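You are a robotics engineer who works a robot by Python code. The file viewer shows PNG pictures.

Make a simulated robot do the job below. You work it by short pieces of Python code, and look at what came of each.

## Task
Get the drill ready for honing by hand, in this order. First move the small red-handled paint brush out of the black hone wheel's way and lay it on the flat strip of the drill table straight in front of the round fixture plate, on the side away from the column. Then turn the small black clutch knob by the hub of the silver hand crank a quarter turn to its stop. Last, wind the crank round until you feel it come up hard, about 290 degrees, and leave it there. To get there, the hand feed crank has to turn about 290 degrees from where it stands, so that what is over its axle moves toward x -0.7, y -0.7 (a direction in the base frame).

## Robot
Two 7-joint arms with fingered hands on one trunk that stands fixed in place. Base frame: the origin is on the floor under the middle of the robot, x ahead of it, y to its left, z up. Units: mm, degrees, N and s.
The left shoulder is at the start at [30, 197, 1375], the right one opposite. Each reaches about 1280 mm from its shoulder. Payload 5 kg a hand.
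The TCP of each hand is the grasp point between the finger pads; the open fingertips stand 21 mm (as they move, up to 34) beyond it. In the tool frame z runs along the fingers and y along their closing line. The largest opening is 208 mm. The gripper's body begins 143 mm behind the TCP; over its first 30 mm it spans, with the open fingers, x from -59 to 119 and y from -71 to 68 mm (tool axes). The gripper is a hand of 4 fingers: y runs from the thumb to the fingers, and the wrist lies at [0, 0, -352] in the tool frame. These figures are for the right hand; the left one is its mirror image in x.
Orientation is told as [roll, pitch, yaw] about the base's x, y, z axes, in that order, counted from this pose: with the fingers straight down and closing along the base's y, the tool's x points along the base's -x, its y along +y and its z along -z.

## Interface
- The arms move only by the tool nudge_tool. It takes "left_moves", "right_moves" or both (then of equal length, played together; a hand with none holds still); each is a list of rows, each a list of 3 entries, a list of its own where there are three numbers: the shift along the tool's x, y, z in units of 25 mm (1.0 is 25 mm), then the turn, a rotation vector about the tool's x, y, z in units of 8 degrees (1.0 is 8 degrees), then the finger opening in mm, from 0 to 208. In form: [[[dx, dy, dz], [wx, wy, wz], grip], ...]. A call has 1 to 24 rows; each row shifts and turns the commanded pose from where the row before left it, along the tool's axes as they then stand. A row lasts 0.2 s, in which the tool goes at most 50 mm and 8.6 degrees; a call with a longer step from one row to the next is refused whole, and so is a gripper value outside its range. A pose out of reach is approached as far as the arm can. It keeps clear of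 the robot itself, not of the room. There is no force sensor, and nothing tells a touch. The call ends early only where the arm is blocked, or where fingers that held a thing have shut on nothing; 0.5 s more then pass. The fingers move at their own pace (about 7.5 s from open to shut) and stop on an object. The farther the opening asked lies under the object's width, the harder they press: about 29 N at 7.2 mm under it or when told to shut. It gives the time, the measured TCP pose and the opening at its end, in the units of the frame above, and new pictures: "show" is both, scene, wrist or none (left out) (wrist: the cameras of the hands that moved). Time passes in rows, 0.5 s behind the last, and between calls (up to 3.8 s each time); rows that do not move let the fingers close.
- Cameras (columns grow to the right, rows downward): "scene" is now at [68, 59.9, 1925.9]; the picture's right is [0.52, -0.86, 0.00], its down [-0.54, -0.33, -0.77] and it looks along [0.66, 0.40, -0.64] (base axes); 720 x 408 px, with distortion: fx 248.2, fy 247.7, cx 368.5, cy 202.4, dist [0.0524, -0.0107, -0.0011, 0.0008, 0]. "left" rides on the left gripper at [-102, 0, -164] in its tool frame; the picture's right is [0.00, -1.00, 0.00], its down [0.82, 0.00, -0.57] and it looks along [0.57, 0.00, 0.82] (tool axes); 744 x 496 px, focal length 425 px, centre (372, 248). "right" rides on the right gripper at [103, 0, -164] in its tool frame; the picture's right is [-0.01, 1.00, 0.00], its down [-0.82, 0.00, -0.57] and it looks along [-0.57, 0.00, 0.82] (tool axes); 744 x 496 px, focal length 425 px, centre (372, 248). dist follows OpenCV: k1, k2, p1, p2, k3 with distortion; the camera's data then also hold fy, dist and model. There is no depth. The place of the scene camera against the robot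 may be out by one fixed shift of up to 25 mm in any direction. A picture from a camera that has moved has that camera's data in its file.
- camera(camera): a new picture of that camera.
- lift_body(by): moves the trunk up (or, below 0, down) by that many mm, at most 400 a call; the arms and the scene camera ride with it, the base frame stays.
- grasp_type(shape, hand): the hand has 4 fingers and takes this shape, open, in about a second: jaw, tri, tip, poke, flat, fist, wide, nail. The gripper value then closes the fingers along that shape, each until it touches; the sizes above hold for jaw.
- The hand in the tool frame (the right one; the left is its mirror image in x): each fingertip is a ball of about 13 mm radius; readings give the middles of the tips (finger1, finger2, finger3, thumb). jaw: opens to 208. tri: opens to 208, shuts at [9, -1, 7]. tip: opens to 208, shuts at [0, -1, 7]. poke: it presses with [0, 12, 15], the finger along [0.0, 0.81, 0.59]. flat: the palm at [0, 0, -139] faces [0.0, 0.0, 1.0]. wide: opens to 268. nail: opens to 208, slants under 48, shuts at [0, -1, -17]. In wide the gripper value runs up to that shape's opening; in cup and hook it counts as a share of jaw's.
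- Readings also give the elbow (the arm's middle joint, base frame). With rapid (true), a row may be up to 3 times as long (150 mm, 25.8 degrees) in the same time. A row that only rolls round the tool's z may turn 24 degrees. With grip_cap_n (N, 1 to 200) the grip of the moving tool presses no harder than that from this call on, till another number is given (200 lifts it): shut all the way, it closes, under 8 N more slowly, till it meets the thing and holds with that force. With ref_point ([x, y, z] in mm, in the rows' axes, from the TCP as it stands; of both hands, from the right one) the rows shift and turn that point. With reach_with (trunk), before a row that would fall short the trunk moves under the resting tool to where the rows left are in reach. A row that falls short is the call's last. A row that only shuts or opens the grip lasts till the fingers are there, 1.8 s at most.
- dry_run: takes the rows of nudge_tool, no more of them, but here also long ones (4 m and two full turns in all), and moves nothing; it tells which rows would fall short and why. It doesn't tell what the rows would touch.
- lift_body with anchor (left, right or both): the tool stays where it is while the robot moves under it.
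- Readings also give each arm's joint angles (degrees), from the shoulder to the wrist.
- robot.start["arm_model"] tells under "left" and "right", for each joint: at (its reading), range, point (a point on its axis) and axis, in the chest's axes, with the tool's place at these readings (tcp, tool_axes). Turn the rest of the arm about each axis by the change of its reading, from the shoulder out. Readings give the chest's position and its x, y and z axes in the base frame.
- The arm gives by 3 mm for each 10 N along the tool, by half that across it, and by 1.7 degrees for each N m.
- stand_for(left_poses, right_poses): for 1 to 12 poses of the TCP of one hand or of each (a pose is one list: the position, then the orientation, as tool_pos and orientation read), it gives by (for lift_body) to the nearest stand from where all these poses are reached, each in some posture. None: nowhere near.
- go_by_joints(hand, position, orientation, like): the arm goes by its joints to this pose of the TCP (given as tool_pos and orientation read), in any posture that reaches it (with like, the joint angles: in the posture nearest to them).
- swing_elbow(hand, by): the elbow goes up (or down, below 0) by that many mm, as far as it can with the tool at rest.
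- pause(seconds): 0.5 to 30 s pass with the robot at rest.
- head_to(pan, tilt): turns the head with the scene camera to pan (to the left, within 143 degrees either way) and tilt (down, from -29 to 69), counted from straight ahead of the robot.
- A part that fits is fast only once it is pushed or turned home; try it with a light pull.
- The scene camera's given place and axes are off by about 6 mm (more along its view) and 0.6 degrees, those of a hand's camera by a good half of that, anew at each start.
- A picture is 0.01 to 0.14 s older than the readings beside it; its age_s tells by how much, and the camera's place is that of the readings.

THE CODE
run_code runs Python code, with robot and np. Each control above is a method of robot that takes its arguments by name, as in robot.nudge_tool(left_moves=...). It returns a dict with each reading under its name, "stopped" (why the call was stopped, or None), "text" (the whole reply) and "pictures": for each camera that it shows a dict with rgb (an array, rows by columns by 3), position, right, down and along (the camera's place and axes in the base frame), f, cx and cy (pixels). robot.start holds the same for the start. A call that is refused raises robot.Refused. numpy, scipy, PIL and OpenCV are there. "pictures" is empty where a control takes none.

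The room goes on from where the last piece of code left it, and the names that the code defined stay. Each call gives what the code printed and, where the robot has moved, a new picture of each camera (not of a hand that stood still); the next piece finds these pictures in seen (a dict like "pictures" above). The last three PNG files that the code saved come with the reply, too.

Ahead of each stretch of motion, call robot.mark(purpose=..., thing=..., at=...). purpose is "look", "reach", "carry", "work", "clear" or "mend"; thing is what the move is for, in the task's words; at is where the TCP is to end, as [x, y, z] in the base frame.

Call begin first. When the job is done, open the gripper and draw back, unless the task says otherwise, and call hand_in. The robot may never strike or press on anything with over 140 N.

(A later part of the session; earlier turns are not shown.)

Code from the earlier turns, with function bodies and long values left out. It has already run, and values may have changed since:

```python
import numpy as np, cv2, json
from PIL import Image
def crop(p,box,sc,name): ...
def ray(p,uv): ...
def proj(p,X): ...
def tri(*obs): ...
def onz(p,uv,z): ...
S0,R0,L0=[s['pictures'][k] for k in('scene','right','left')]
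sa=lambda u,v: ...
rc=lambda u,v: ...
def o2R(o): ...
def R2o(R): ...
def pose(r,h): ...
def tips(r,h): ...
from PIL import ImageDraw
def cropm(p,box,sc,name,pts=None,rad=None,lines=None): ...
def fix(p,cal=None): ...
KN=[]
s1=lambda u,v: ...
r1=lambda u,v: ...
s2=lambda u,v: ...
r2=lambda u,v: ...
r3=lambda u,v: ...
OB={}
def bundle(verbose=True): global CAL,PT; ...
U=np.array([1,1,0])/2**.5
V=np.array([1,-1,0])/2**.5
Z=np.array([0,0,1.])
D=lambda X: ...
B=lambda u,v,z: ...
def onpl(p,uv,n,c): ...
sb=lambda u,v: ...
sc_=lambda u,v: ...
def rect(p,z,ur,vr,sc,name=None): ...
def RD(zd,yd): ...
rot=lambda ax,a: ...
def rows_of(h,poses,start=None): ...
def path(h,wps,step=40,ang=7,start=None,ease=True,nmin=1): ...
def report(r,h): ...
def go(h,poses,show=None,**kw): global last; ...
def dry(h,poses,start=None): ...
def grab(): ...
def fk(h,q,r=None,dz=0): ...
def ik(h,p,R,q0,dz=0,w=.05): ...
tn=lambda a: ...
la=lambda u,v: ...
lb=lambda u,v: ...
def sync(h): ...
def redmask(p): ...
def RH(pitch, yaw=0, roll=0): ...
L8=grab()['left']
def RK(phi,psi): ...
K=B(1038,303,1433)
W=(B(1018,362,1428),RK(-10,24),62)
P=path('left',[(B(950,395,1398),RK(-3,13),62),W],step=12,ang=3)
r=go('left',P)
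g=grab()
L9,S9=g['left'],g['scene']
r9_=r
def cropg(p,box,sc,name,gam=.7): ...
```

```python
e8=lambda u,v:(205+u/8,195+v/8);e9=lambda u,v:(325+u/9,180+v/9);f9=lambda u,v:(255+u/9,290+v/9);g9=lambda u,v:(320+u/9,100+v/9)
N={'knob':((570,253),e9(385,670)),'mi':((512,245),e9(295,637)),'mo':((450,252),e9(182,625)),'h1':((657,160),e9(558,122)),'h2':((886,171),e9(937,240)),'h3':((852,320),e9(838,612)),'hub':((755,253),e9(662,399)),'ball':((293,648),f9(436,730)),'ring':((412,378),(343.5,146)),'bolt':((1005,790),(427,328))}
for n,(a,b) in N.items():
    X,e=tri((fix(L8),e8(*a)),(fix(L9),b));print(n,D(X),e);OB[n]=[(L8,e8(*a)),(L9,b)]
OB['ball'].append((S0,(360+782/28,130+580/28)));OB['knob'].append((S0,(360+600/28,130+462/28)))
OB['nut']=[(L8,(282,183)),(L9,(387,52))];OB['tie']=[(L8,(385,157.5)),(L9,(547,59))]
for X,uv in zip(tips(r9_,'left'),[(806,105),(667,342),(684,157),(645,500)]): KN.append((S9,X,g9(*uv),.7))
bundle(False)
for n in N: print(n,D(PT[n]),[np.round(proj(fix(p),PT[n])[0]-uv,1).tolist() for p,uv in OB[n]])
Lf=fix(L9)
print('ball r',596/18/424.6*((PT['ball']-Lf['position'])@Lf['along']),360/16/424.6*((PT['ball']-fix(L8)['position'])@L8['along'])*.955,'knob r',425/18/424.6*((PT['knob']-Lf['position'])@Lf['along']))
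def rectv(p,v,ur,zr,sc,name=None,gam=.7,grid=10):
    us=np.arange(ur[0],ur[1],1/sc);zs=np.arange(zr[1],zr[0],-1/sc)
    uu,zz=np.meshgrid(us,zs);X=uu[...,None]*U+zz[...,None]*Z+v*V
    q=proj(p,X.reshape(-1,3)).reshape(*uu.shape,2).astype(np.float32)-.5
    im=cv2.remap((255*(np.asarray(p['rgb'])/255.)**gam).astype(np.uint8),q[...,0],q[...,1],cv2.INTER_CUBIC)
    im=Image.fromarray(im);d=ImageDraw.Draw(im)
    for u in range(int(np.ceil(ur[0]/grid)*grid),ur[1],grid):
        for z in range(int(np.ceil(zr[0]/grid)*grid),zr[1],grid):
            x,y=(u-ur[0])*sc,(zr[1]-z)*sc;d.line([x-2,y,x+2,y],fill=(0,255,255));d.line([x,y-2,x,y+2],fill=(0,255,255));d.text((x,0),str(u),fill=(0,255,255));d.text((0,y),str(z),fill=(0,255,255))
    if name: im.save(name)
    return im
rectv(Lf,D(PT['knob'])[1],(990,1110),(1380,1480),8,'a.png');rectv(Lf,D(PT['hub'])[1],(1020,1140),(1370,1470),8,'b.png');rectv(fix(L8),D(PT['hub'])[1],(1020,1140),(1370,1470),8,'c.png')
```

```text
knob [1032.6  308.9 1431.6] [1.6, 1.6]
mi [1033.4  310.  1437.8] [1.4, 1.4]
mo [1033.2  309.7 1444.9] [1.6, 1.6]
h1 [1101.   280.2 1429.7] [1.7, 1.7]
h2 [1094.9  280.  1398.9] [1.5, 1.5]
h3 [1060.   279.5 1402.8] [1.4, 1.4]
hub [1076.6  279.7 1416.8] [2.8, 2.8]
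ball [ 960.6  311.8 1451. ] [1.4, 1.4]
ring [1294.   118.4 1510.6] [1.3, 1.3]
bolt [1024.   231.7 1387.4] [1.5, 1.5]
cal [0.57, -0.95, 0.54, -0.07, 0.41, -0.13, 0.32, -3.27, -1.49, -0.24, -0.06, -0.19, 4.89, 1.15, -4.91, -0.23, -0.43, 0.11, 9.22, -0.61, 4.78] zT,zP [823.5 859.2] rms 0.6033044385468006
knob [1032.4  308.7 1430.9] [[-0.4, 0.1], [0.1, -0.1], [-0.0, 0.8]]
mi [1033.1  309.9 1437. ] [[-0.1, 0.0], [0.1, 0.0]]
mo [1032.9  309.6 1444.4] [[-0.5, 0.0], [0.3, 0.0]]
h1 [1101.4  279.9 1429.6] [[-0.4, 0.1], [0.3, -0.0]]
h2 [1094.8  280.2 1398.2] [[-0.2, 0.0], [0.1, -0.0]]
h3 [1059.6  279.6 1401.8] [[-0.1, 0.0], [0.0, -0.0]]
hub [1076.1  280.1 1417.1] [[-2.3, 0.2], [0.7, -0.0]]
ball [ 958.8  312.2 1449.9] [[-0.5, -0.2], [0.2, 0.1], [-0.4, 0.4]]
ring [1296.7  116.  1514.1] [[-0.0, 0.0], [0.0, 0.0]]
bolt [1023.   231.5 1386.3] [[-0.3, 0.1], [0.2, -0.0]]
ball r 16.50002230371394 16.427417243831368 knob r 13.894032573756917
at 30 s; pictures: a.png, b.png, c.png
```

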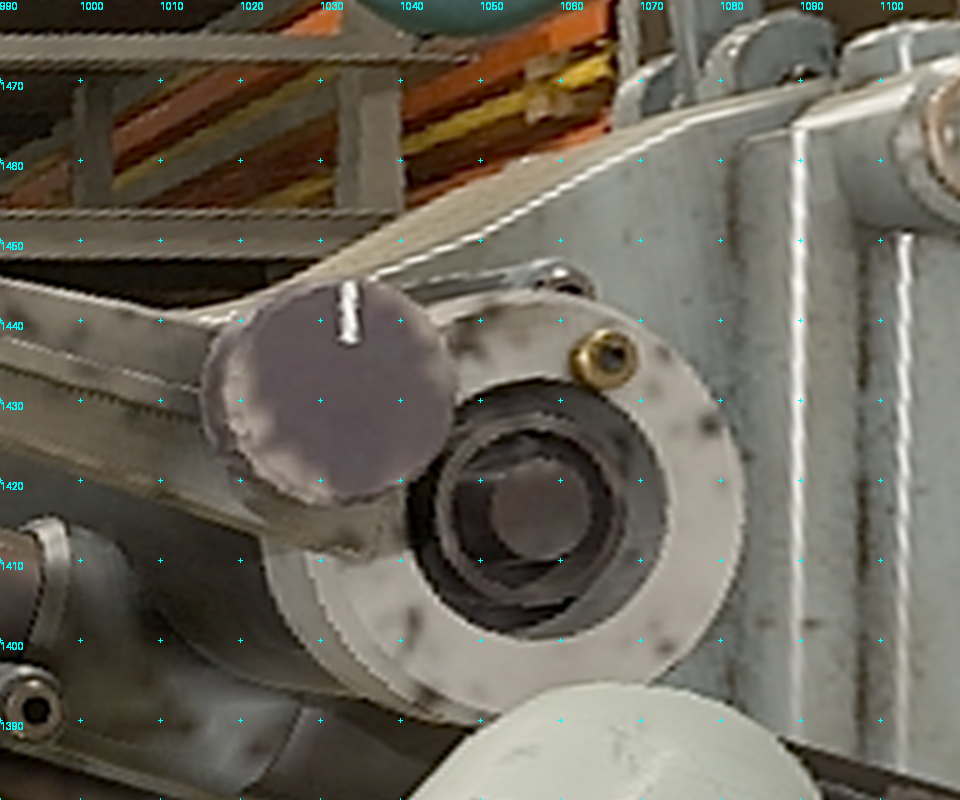

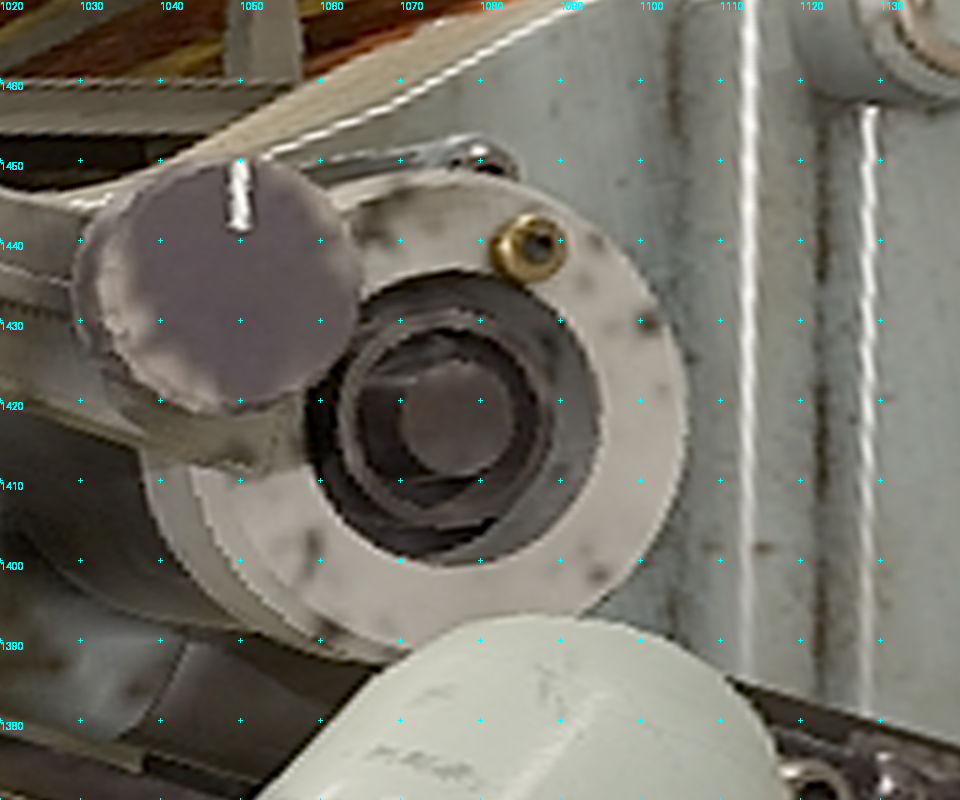

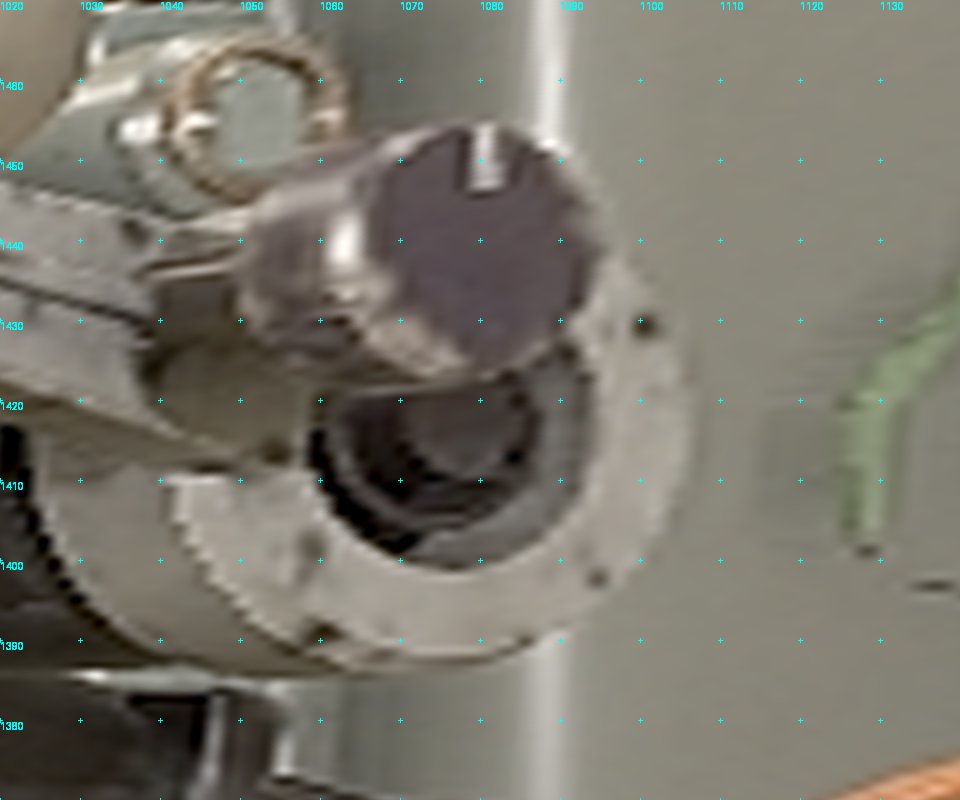

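```python
KC=B(1032.5,305,1431.2);HUB=B(1076.6,312,1418);BALL=B(959.5,312,1450.5)
PIN=np.array([0,-1.5,7.])
def links(g):
    f=lambda a,b,t:np.array(a)+(np.array(b)-np.array(a))*t
    t=(g/2+13-18.4)/(53.5-18.4);t2=(g/2+15-28)/(55-28)
    F=[np.array([0,g/2+13,8]),f([0,46.7,-19],[0,73,-26],t),f([0,67.5,-68],[0,84,-76],t),np.array([0,50,-145])]
    T=[np.array([0,-g/2-15,6]),f([0,-40.4,-23.6],[0,-63,-26],t2),f([0,-71,-68],[0,-84,-79],t2),np.array([0,-45,-145])]
    return [(F[0],F[1],13.5),(F[1],F[2],15),(F[2],F[3],17),(T[0],T[1],15),(T[1],T[2],16.5),(T[2],T[3],21)]
def segd(X,a,b):
    X=np.atleast_2d(X);t=np.clip((X-a)@(b-a)/((b-a)@(b-a)),0,1);return np.linalg.norm(X-a-t[:,None]*(b-a),axis=1).min()
def KP(phi,psi,g,off=np.zeros(3)):
    R=RK(phi,psi);return (KC+off-R@PIN,R,g)
for psi in (24,28,31):
    o=[]
    for phi in (-20,-15,-10,35,40,45):
        p,R,_=KP(phi,psi,28);X=R.T@(BALL-p);o.append(round(min(segd(X,a,b)-r_-16.5 for a,b,r_ in links(27)),1))
    print(psi,o,dry('left',[KP(a,psi,46) for a in (-15,15,30,35,40,45)]).split('\n')[0])
```

```text
24 [np.float64(-2.8), np.float64(3.1), np.float64(9.1), np.float64(5.9), np.float64(0.3), np.float64(-5.3)] every row is in reach
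28 [np.float64(-0.3), np.float64(5.4), np.float64(11.2), np.float64(8.0), np.float64(2.7), np.float64(-2.5)] every row is in reach
31 [np.float64(1.7), np.float64(7.2), np.float64(12.9), np.float64(9.7), np.float64(4.6), np.float64(-0.4)] left hand would fall short: row 6 (row 6: the arm is stretched; short by 1.0 mm and 3.0 degrees; the last pose is in reach with the trunk moved by 50.0 mm; with reach_with the robot looks for a place from which the rows are in reach)
at 30 s; pictures: scene
```

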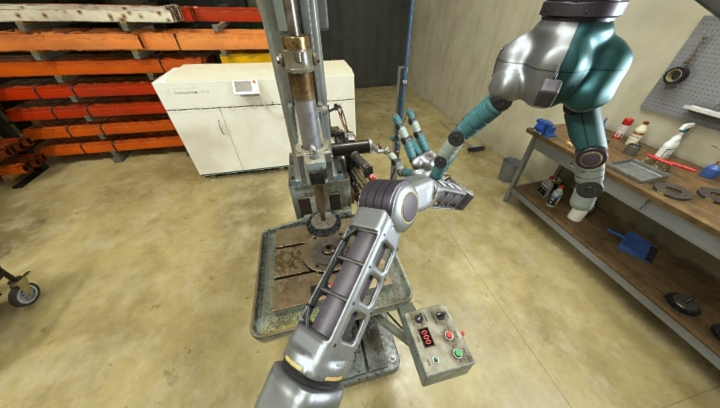

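```python
W=KP(-13,28,44)
robot.mark(purpose='reach',thing='black clutch knob',at=W[0].tolist())
r=go('left',path('left',[W],step=11,ang=3))
```

```text
left t 31.8 stopped None D [1026.9  310.4 1431.5] err [0.7 2.1 0.2] rot err [-0.2  0.1  0.2] grip 43.9 
  q [-2.5, 58.8, -2.3, 67.5, 57.3, -94.7, -49.9] elbow [ 503.2  147.6 1577. ] chest [5.1, 1.7, 1372.9] 
  tips [[-37.0, 164.4, -19.6], [0.4, 34.6, 8.1], [37.0, 163.2, -19.2], [0.0, -37.4, 5.0]]
at 32 s; pictures: scene, left
```

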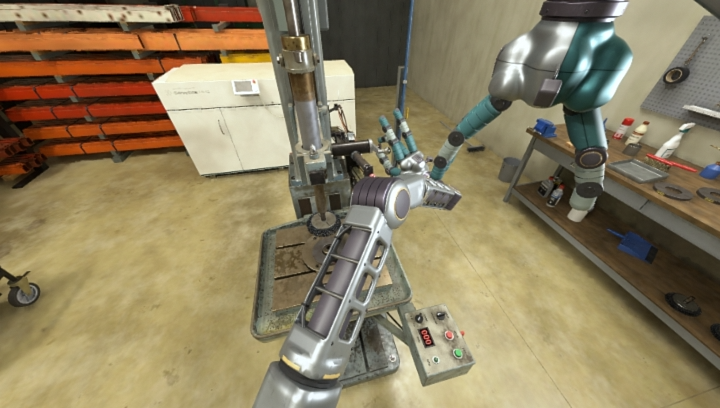

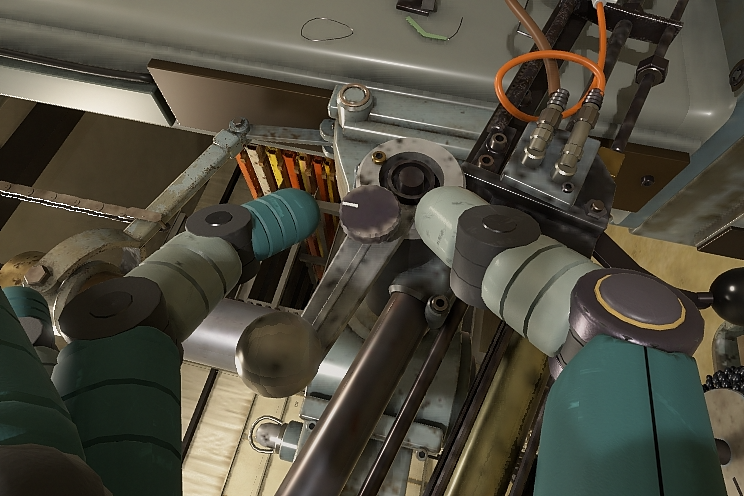

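```python
g=grab();L10,S10=g['left'],g['scene'];r10_=r
circ=lambda c,rad:[c+rad*(np.cos(a)*U+np.sin(a)*Z) for a in np.linspace(0,2*np.pi,40)]
def gam(p,g=.7):
    q=dict(p);q['rgb']=(255*(np.asarray(p['rgb'])/255.)**g).astype(np.uint8);return q
cropm(gam(fix(L10)),(240,120,500,290),5,'a.png',tips(r,'left')[[1,3]],13,[circ(B(1032.5,309,1431.2),14),circ(B(1032.5,300,1431.2),14),circ(B(1076.6,280,1418),18.5)])
cropm(gam(L10),(240,120,500,290),5,'b.png',tips(r,'left')[[1,3]],13,[circ(B(1032.5,309,1431.2),14),circ(B(1032.5,300,1431.2),14),circ(B(1076.6,280,1418),18.5)])
crop(S10,(350,110,430,180),14,'c.png')
```

```text
at 32 s; pictures: a.png, b.png, c.png
```

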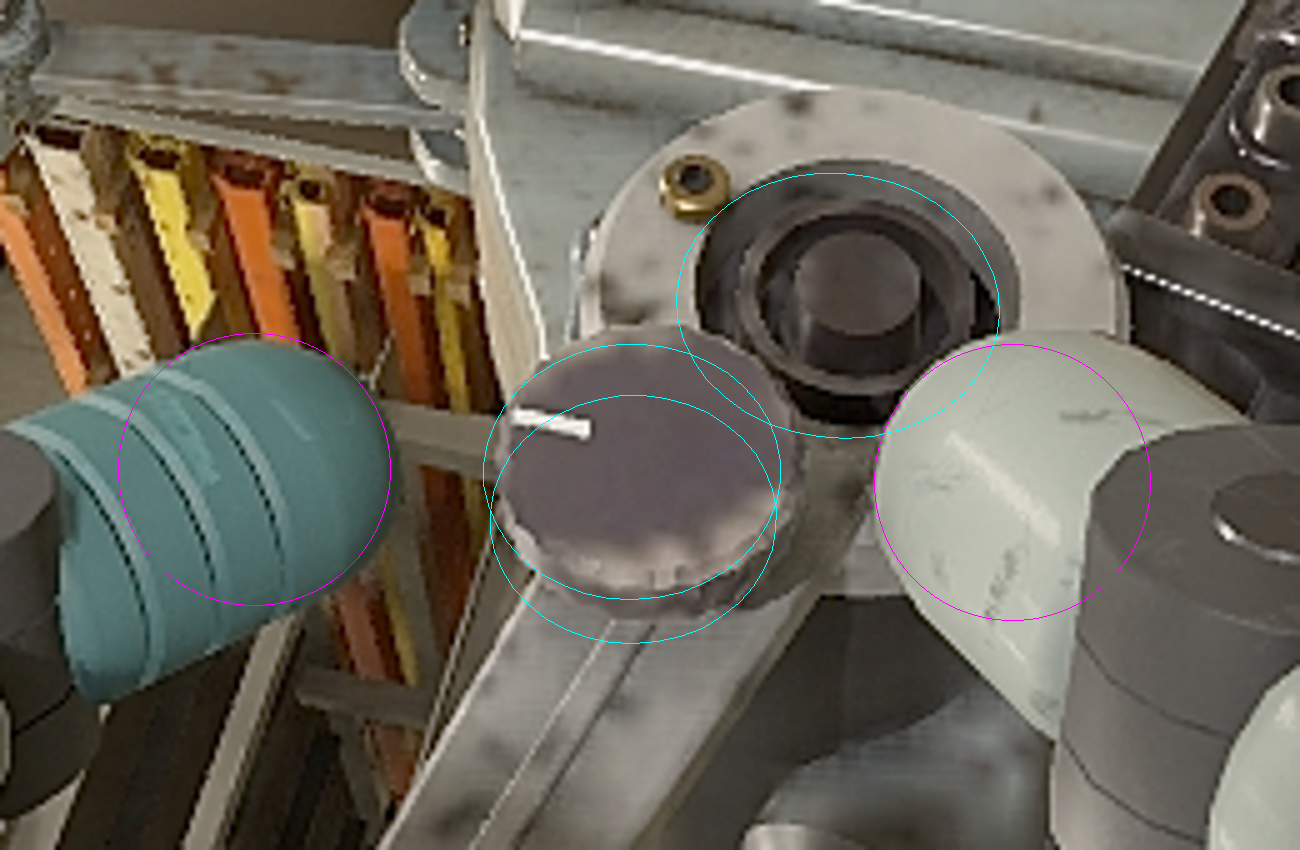

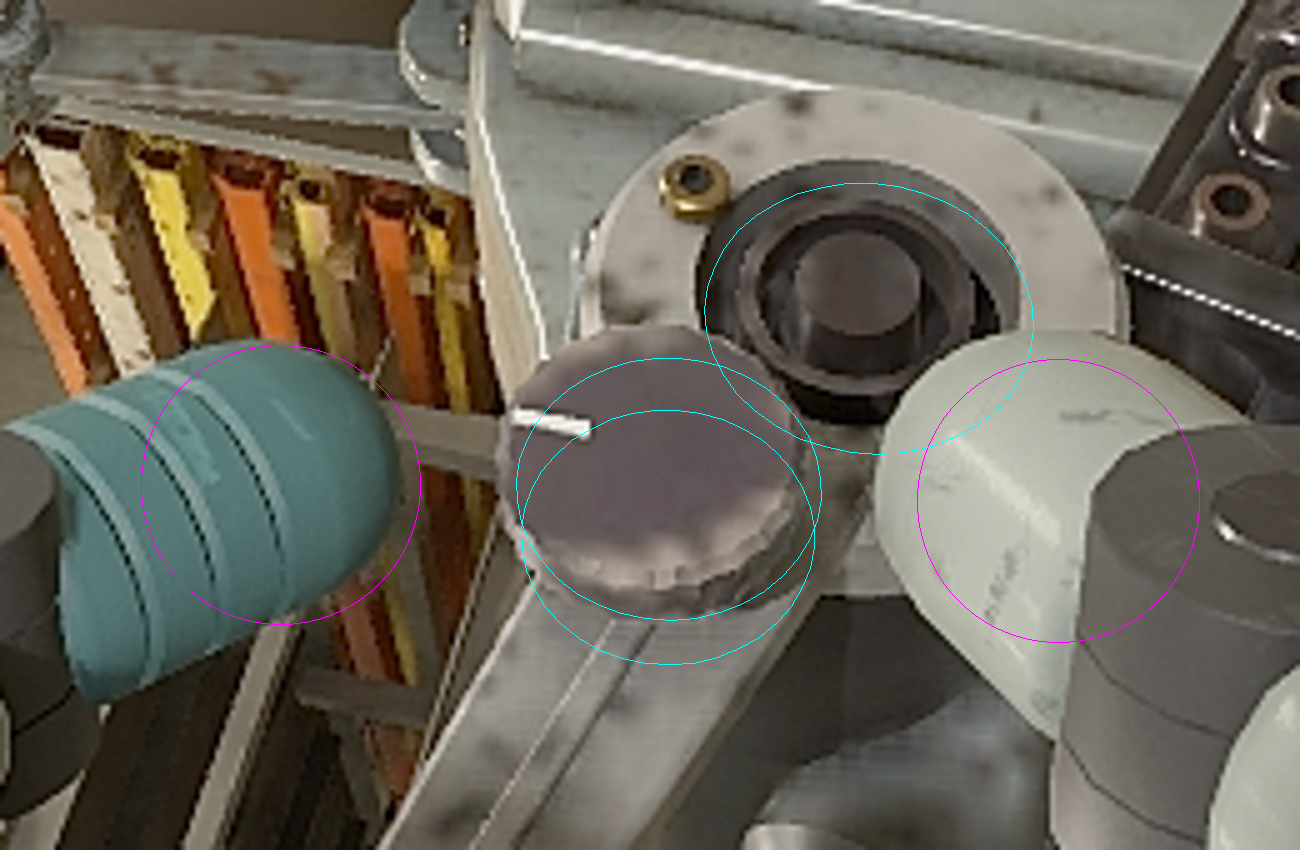

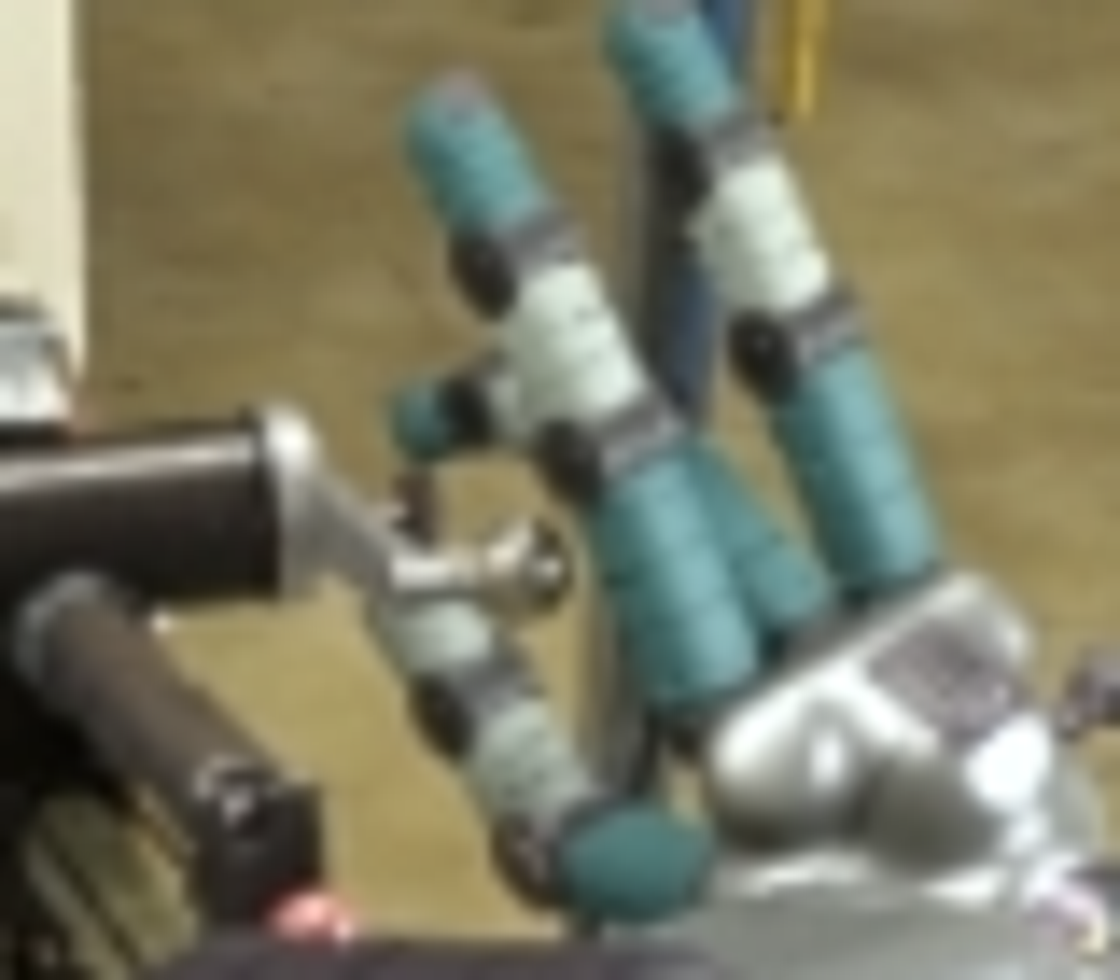

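```python
OFF=B(0,-1,-.8)
W=KP(-13,28,32,OFF);W0=KP(-13,28,0,OFF)
r=go('left',[W,W0],grip_cap_n=12,show='wrist');L11=r['pictures']['left']
robot.mark(purpose='work',thing='black clutch knob',at=KP(38,28,0,OFF)[0].tolist())
r=go('left',[KP(a,28,0,OFF) for a in (-10,-6,-2,2)])
```

```text
left t 33.5 stopped None D [1029.1  307.2 1430.8] err [ 3.  -0.1  0.3] rot err [-0.2  0.1  0.3] grip 25.4 
  q [-2.4, 58.7, -2.4, 67.6, 57.3, -94.7, -49.8] elbow [ 505.7  146.9 1576.7] chest [5.1, 1.7, 1372.9] 
  tips [[-37.0, 142.8, -4.7], [-0.4, 24.5, 7.8], [37.5, 143.2, -4.2], [-0.3, -26.9, 5.2]]
left t 34.6 stopped None D [1028.3  305.5 1432.5] err [ 2.  -1.7  0.4] rot err [-0.  -0.1  0.5] grip 25.3 
  q [-2.1, 53.3, 2.7, 67.7, 66.3, -88.8, -63.4] elbow [ 498.5  125.9 1615. ] chest [4.4, 1.3, 1373.5] 
  tips [[-37.2, 125.0, 6.5], [-0.4, 24.5, 7.8], [37.2, 125.9, 4.9], [-0.3, -26.9, 5.2]]
at 35 s; pictures: scene, left
```

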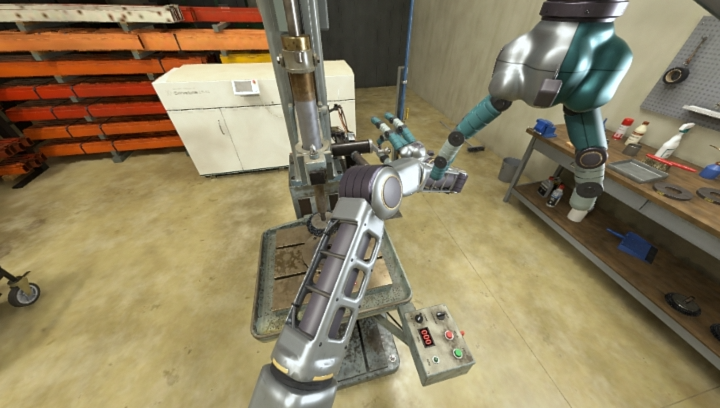

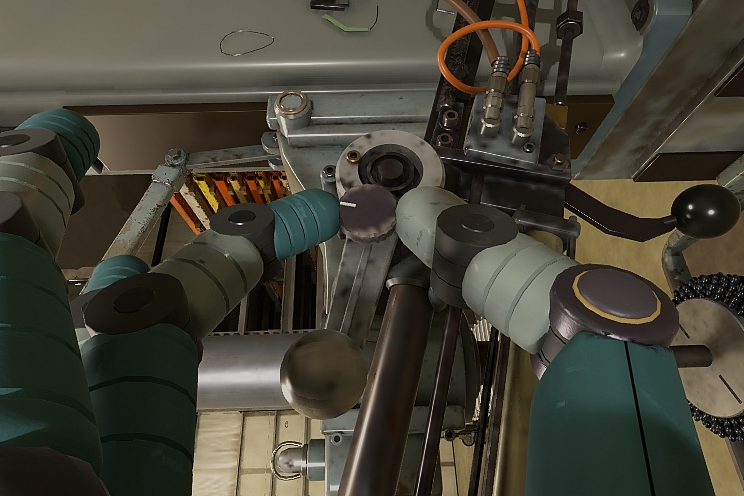

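```python
L12=grab()['left']
def knobview(ps,name):
    ims=[rectv(fix(p),309,(995,1085),(1390,1475),6) for p in ps]
    im=Image.new('RGB',(sum(i.width for i in ims),ims[0].height))
    for k,i in enumerate(ims): im.paste(i,(k*i.width,0))
    im.save(name)
knobview([L10,L11,L12],'a.png')
```

```text
at 35 s; pictures: a.png
```

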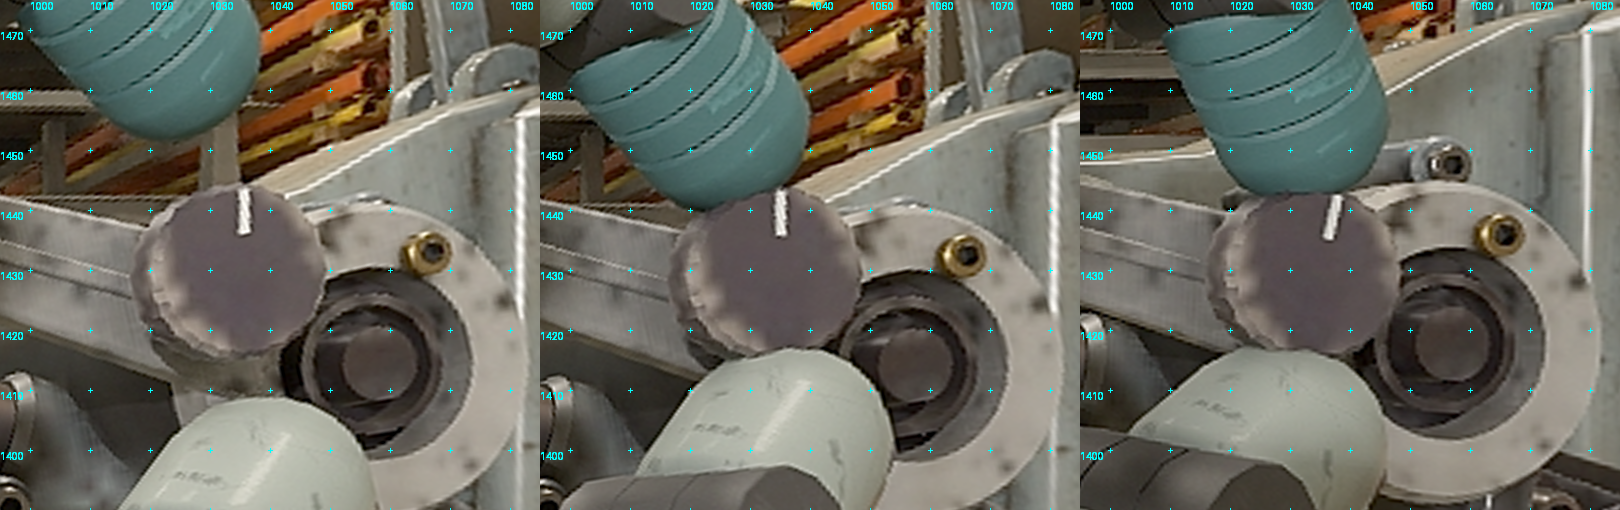

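```python
r=go('left',[KP(a,28,21,OFF) for a in (6,12,18,24,30,35,37.5)])
```

```text
left t 36.4 stopped None D [1028.5  305.8 1436.3] err [-0.  -1.5  0.9] rot err [-0.  -0.6  0.4] grip 25.5 
  q [0.5, 54.8, 14.6, 40.5, 91.2, -88.8, -109.5] elbow [ 510.   122.9 1603.6] chest [4.6, 1.4, 1373.4] 
  tips [[-37.2, 125.0, 6.5], [-0.4, 24.5, 7.8], [37.2, 125.9, 4.9], [-0.3, -26.9, 5.2]]
at 36 s; pictures: scene, left
```

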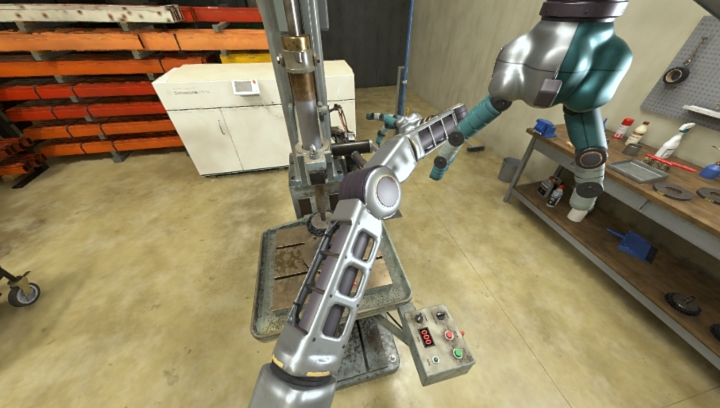

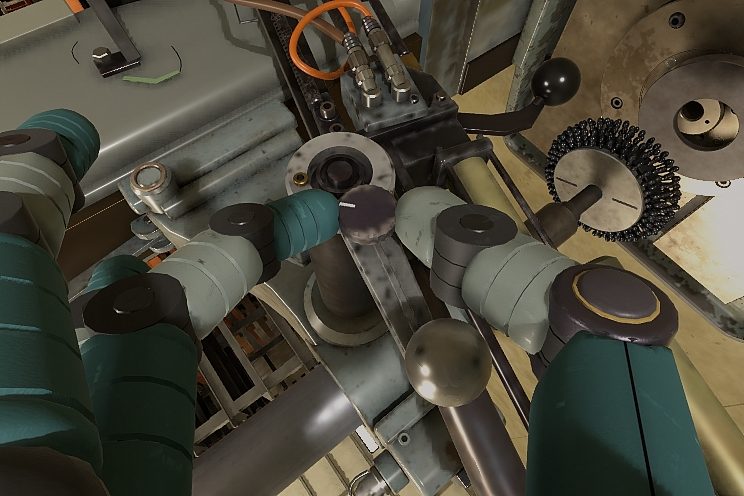

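```python
L13=grab()['left'];knobview([L10,L12,L13],'a.png')
```

```text
at 36 s; pictures: a.png
```

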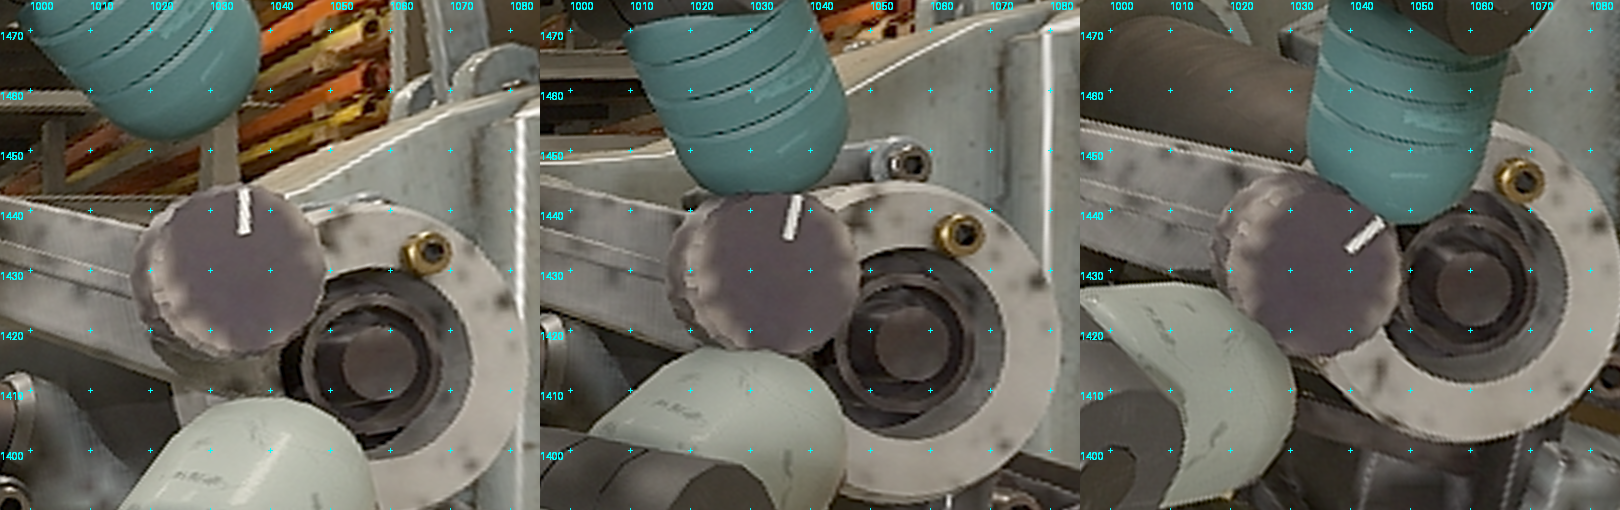

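```python
robot.mark(purpose='reach',thing='black clutch knob',at=KP(-13,28,0,OFF)[0].tolist())
r=go('left',[KP(37.5,28,38,OFF)]+[KP(a,28,38,OFF) for a in (34,27,20,13,6,-1,-8,-13)]+[KP(-13,28,21,OFF)]*2,show='wrist');L14=r['pictures']['left']
knobview([L10,L13,L14],'a.png')
```

```text
left t 41.6 stopped None D [1027.3  307.6 1430.7] err [1.1 0.3 0.2] rot err [0.1 0.  0.1] grip 26.8 
  q [-2.4, 58.7, -2.4, 67.9, 57.1, -94.6, -49.8] elbow [ 506.1  146.8 1581.1] chest [5.8, 0.9, 1373.5] 
  tips [[-37.0, 139.3, -0.6], [-0.4, 24.5, 7.8], [37.1, 124.7, 4.3], [-0.3, -26.9, 5.2]]
at 42 s; pictures: scene, left, a.png
```

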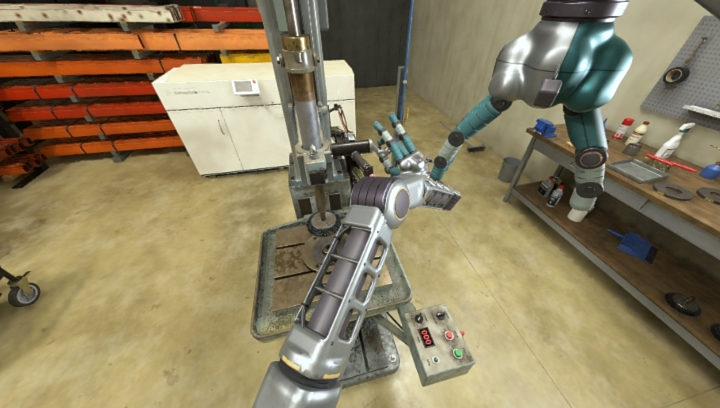

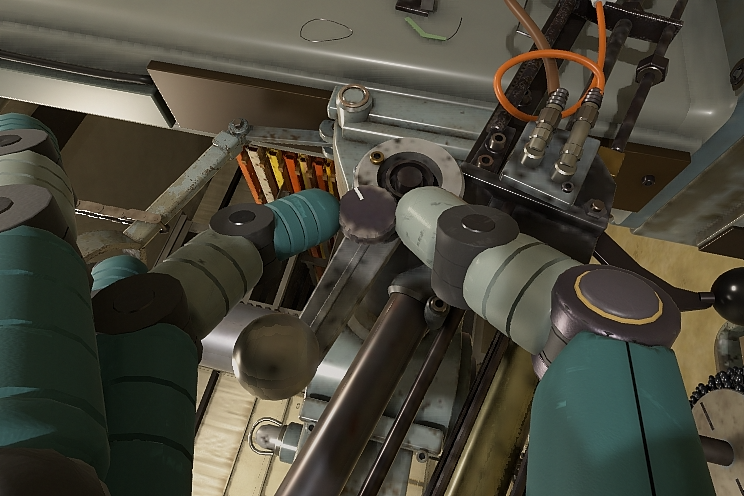

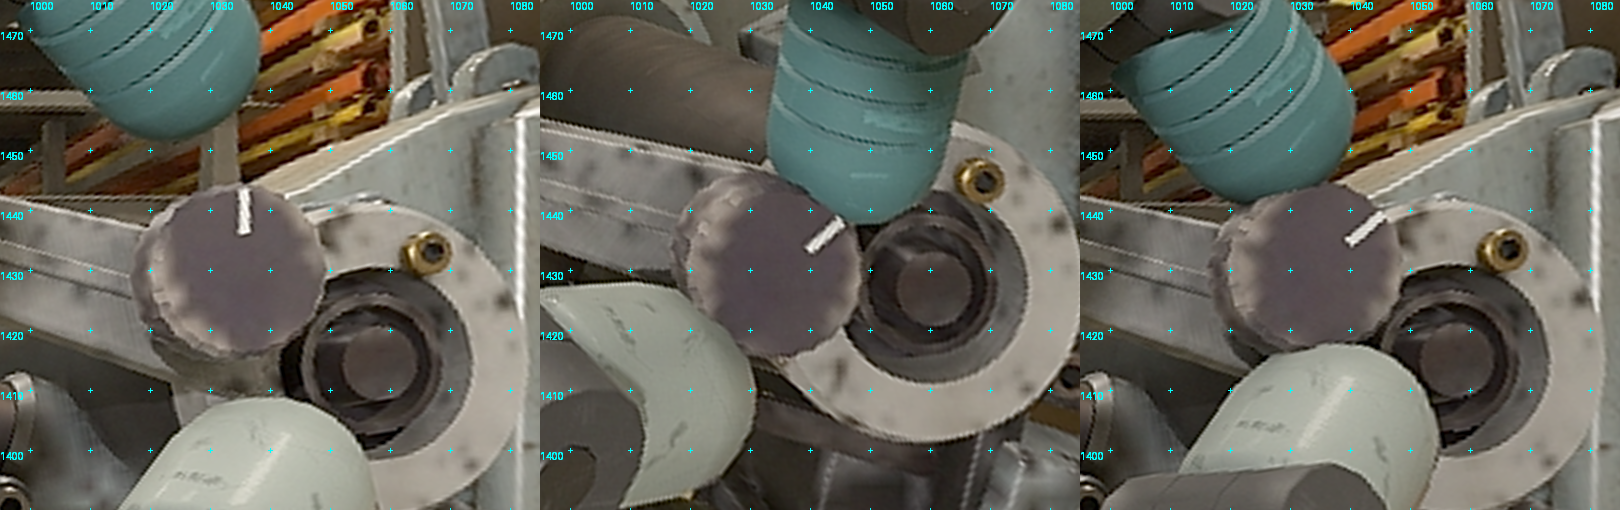

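```python
robot.mark(purpose='work',thing='black clutch knob',at=KP(35,28,0,OFF)[0].tolist())
r=go('left',[KP(a,28,21,OFF) for a in (-10,-4,2,8,14,20,25,29,32,35)],show='wrist');L15=r['pictures']['left']
knobview([L10,L14,L15],'a.png')
```

```text
left t 44.0 stopped None D [1028.   306.7 1436.3] err [-0.3 -0.5  1.1] rot err [ 0.  -0.2  0.1] grip 26.7 
  q [0.6, 52.9, 13.8, 45.9, 89.5, -87.4, -104.7] elbow [ 505.5  112.1 1618.2] chest [5.5, 0.4, 1373.6] 
  tips [[-37.0, 139.3, -0.6], [0.2, 24.0, 6.9], [36.7, 124.6, 5.7], [-0.3, -26.9, 5.2]]
at 44 s; pictures: scene, left, a.png
```

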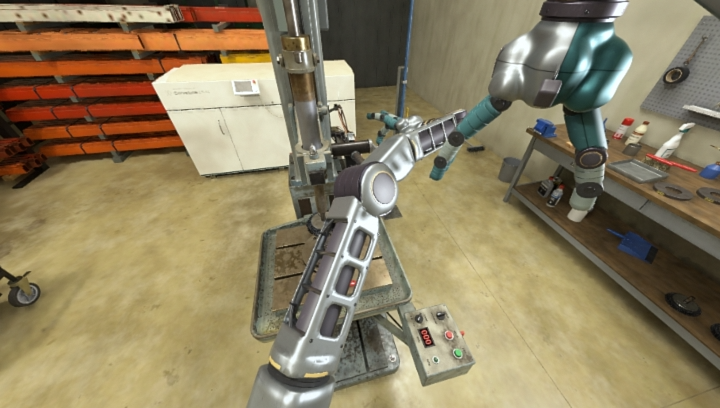

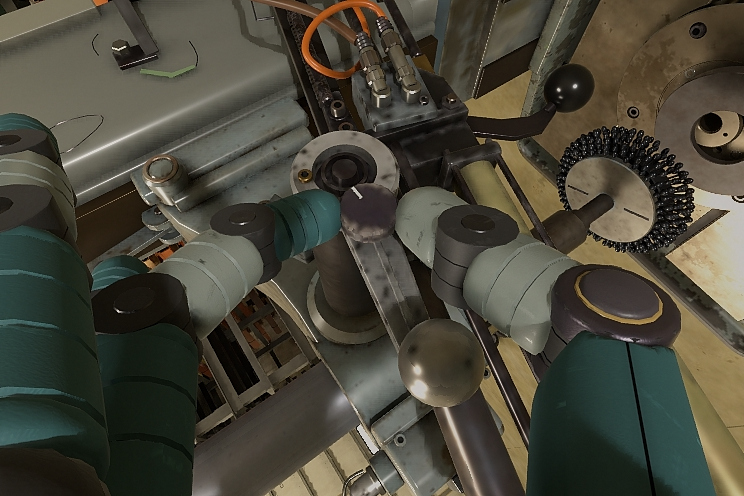

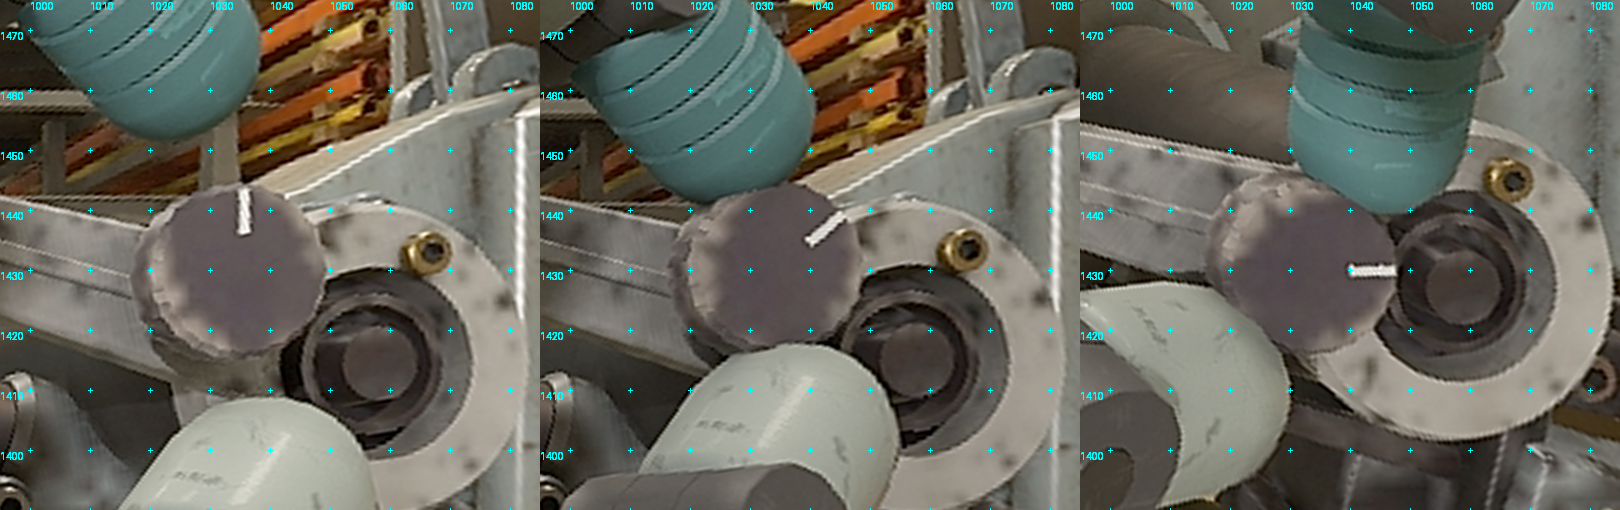

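```python
F=fix
for n,o in [('black ball',[(L8,(501,262)),(L12,(706,211)),(L13,(556,81)),(L15,(568,88))]),
 ('fit1',[(L10,(534,155)),(L12,(490,124)),(L13,(370,95)),(L15,(380,93))]),
 ('fit2',[(L10,(566,166)),(L12,(523,127)),(L13,(401,88)),(L15,(411,87))]),
 ('fit2 end',[(L9,(547,146)),(L10,(597,93)),(L12,(532,55)),(L13,(369,19))]),
 ('tie',[(L8,(385,157.5)),(L9,(547,59))]),
 ('ball',[(L9,f9(436,730)),(L10,(279,355)),(L12,(323,374)),(L13,(447.5,362.5)),(L15,(441,363))]),
 ('nipple',[(L9,e9(408,240)),(L10,(379,156)),(L12,(353,156)),(L13,(300,178)),(L15,(304.5,175))]),
 ('arm spot',[(L8,e8(597,495)),(L9,f9(790,470))]),('arm spot2',[(L8,e8(525,525)),(L9,f9(750,222))]),
 ]:
    X,e=tri(*[(F(p),uv) for p,uv in o]);print(n,D(X),e)
print('loop',D(tri((F(L9),(467,135)),(F(L10),(499,80)),(F(L12),(442,55)))[0]))
rectv(F(L9),250,(900,1400),(1180,1620),2.2,'a.png',grid=50)
ims=[rectv(F(p),322,(930,1000),(1415,1485),7) for p in (L9,L12,L15)]
im=Image.new('RGB',(1470,490));[im.paste(i,(490*k,0)) for k,i in enumerate(ims)];im.save('b.png')
ims=[rectv(F(p),280,(1040,1110),(1385,1455),7) for p in (L10,L12,L15)]
im=Image.new('RGB',(1470,490));[im.paste(i,(490*k,0)) for k,i in enumerate(ims)];im.save('c.png')
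```

```text
black ball [1085.3  211.  1183. ] [2.3, 2.2, 1.5, 1.1]
fit1 [1156.3  231.  1334.3] [0.7, 1.2, 0.5, 1.1]
fit2 [1143.3  238.4 1314.2] [0.8, 1.2, 1.1, 0.6]
fit2 end [1192.9  261.5 1305.1] [2.8, 1.3, 0.7, 2.5]
tie [1349.4  233.7 1292.7] [0.4, 0.4]
ball [ 958.7  313.5 1449. ] [0.7, 0.9, 0.4, 0.2, 0.8]
nipple [1086.1  283.4 1437.9] [1.6, 1.1, 0.9, 0.7, 0.7]
arm spot [ 976.3  315.2 1427.6] [5.8, 5.8]
arm spot2 [ 997.5  296.4 1437.8] [4.0, 4.0]
loop [1173.2  277.7 1375.3]
at 44 s; pictures: a.png, b.png, c.png
```

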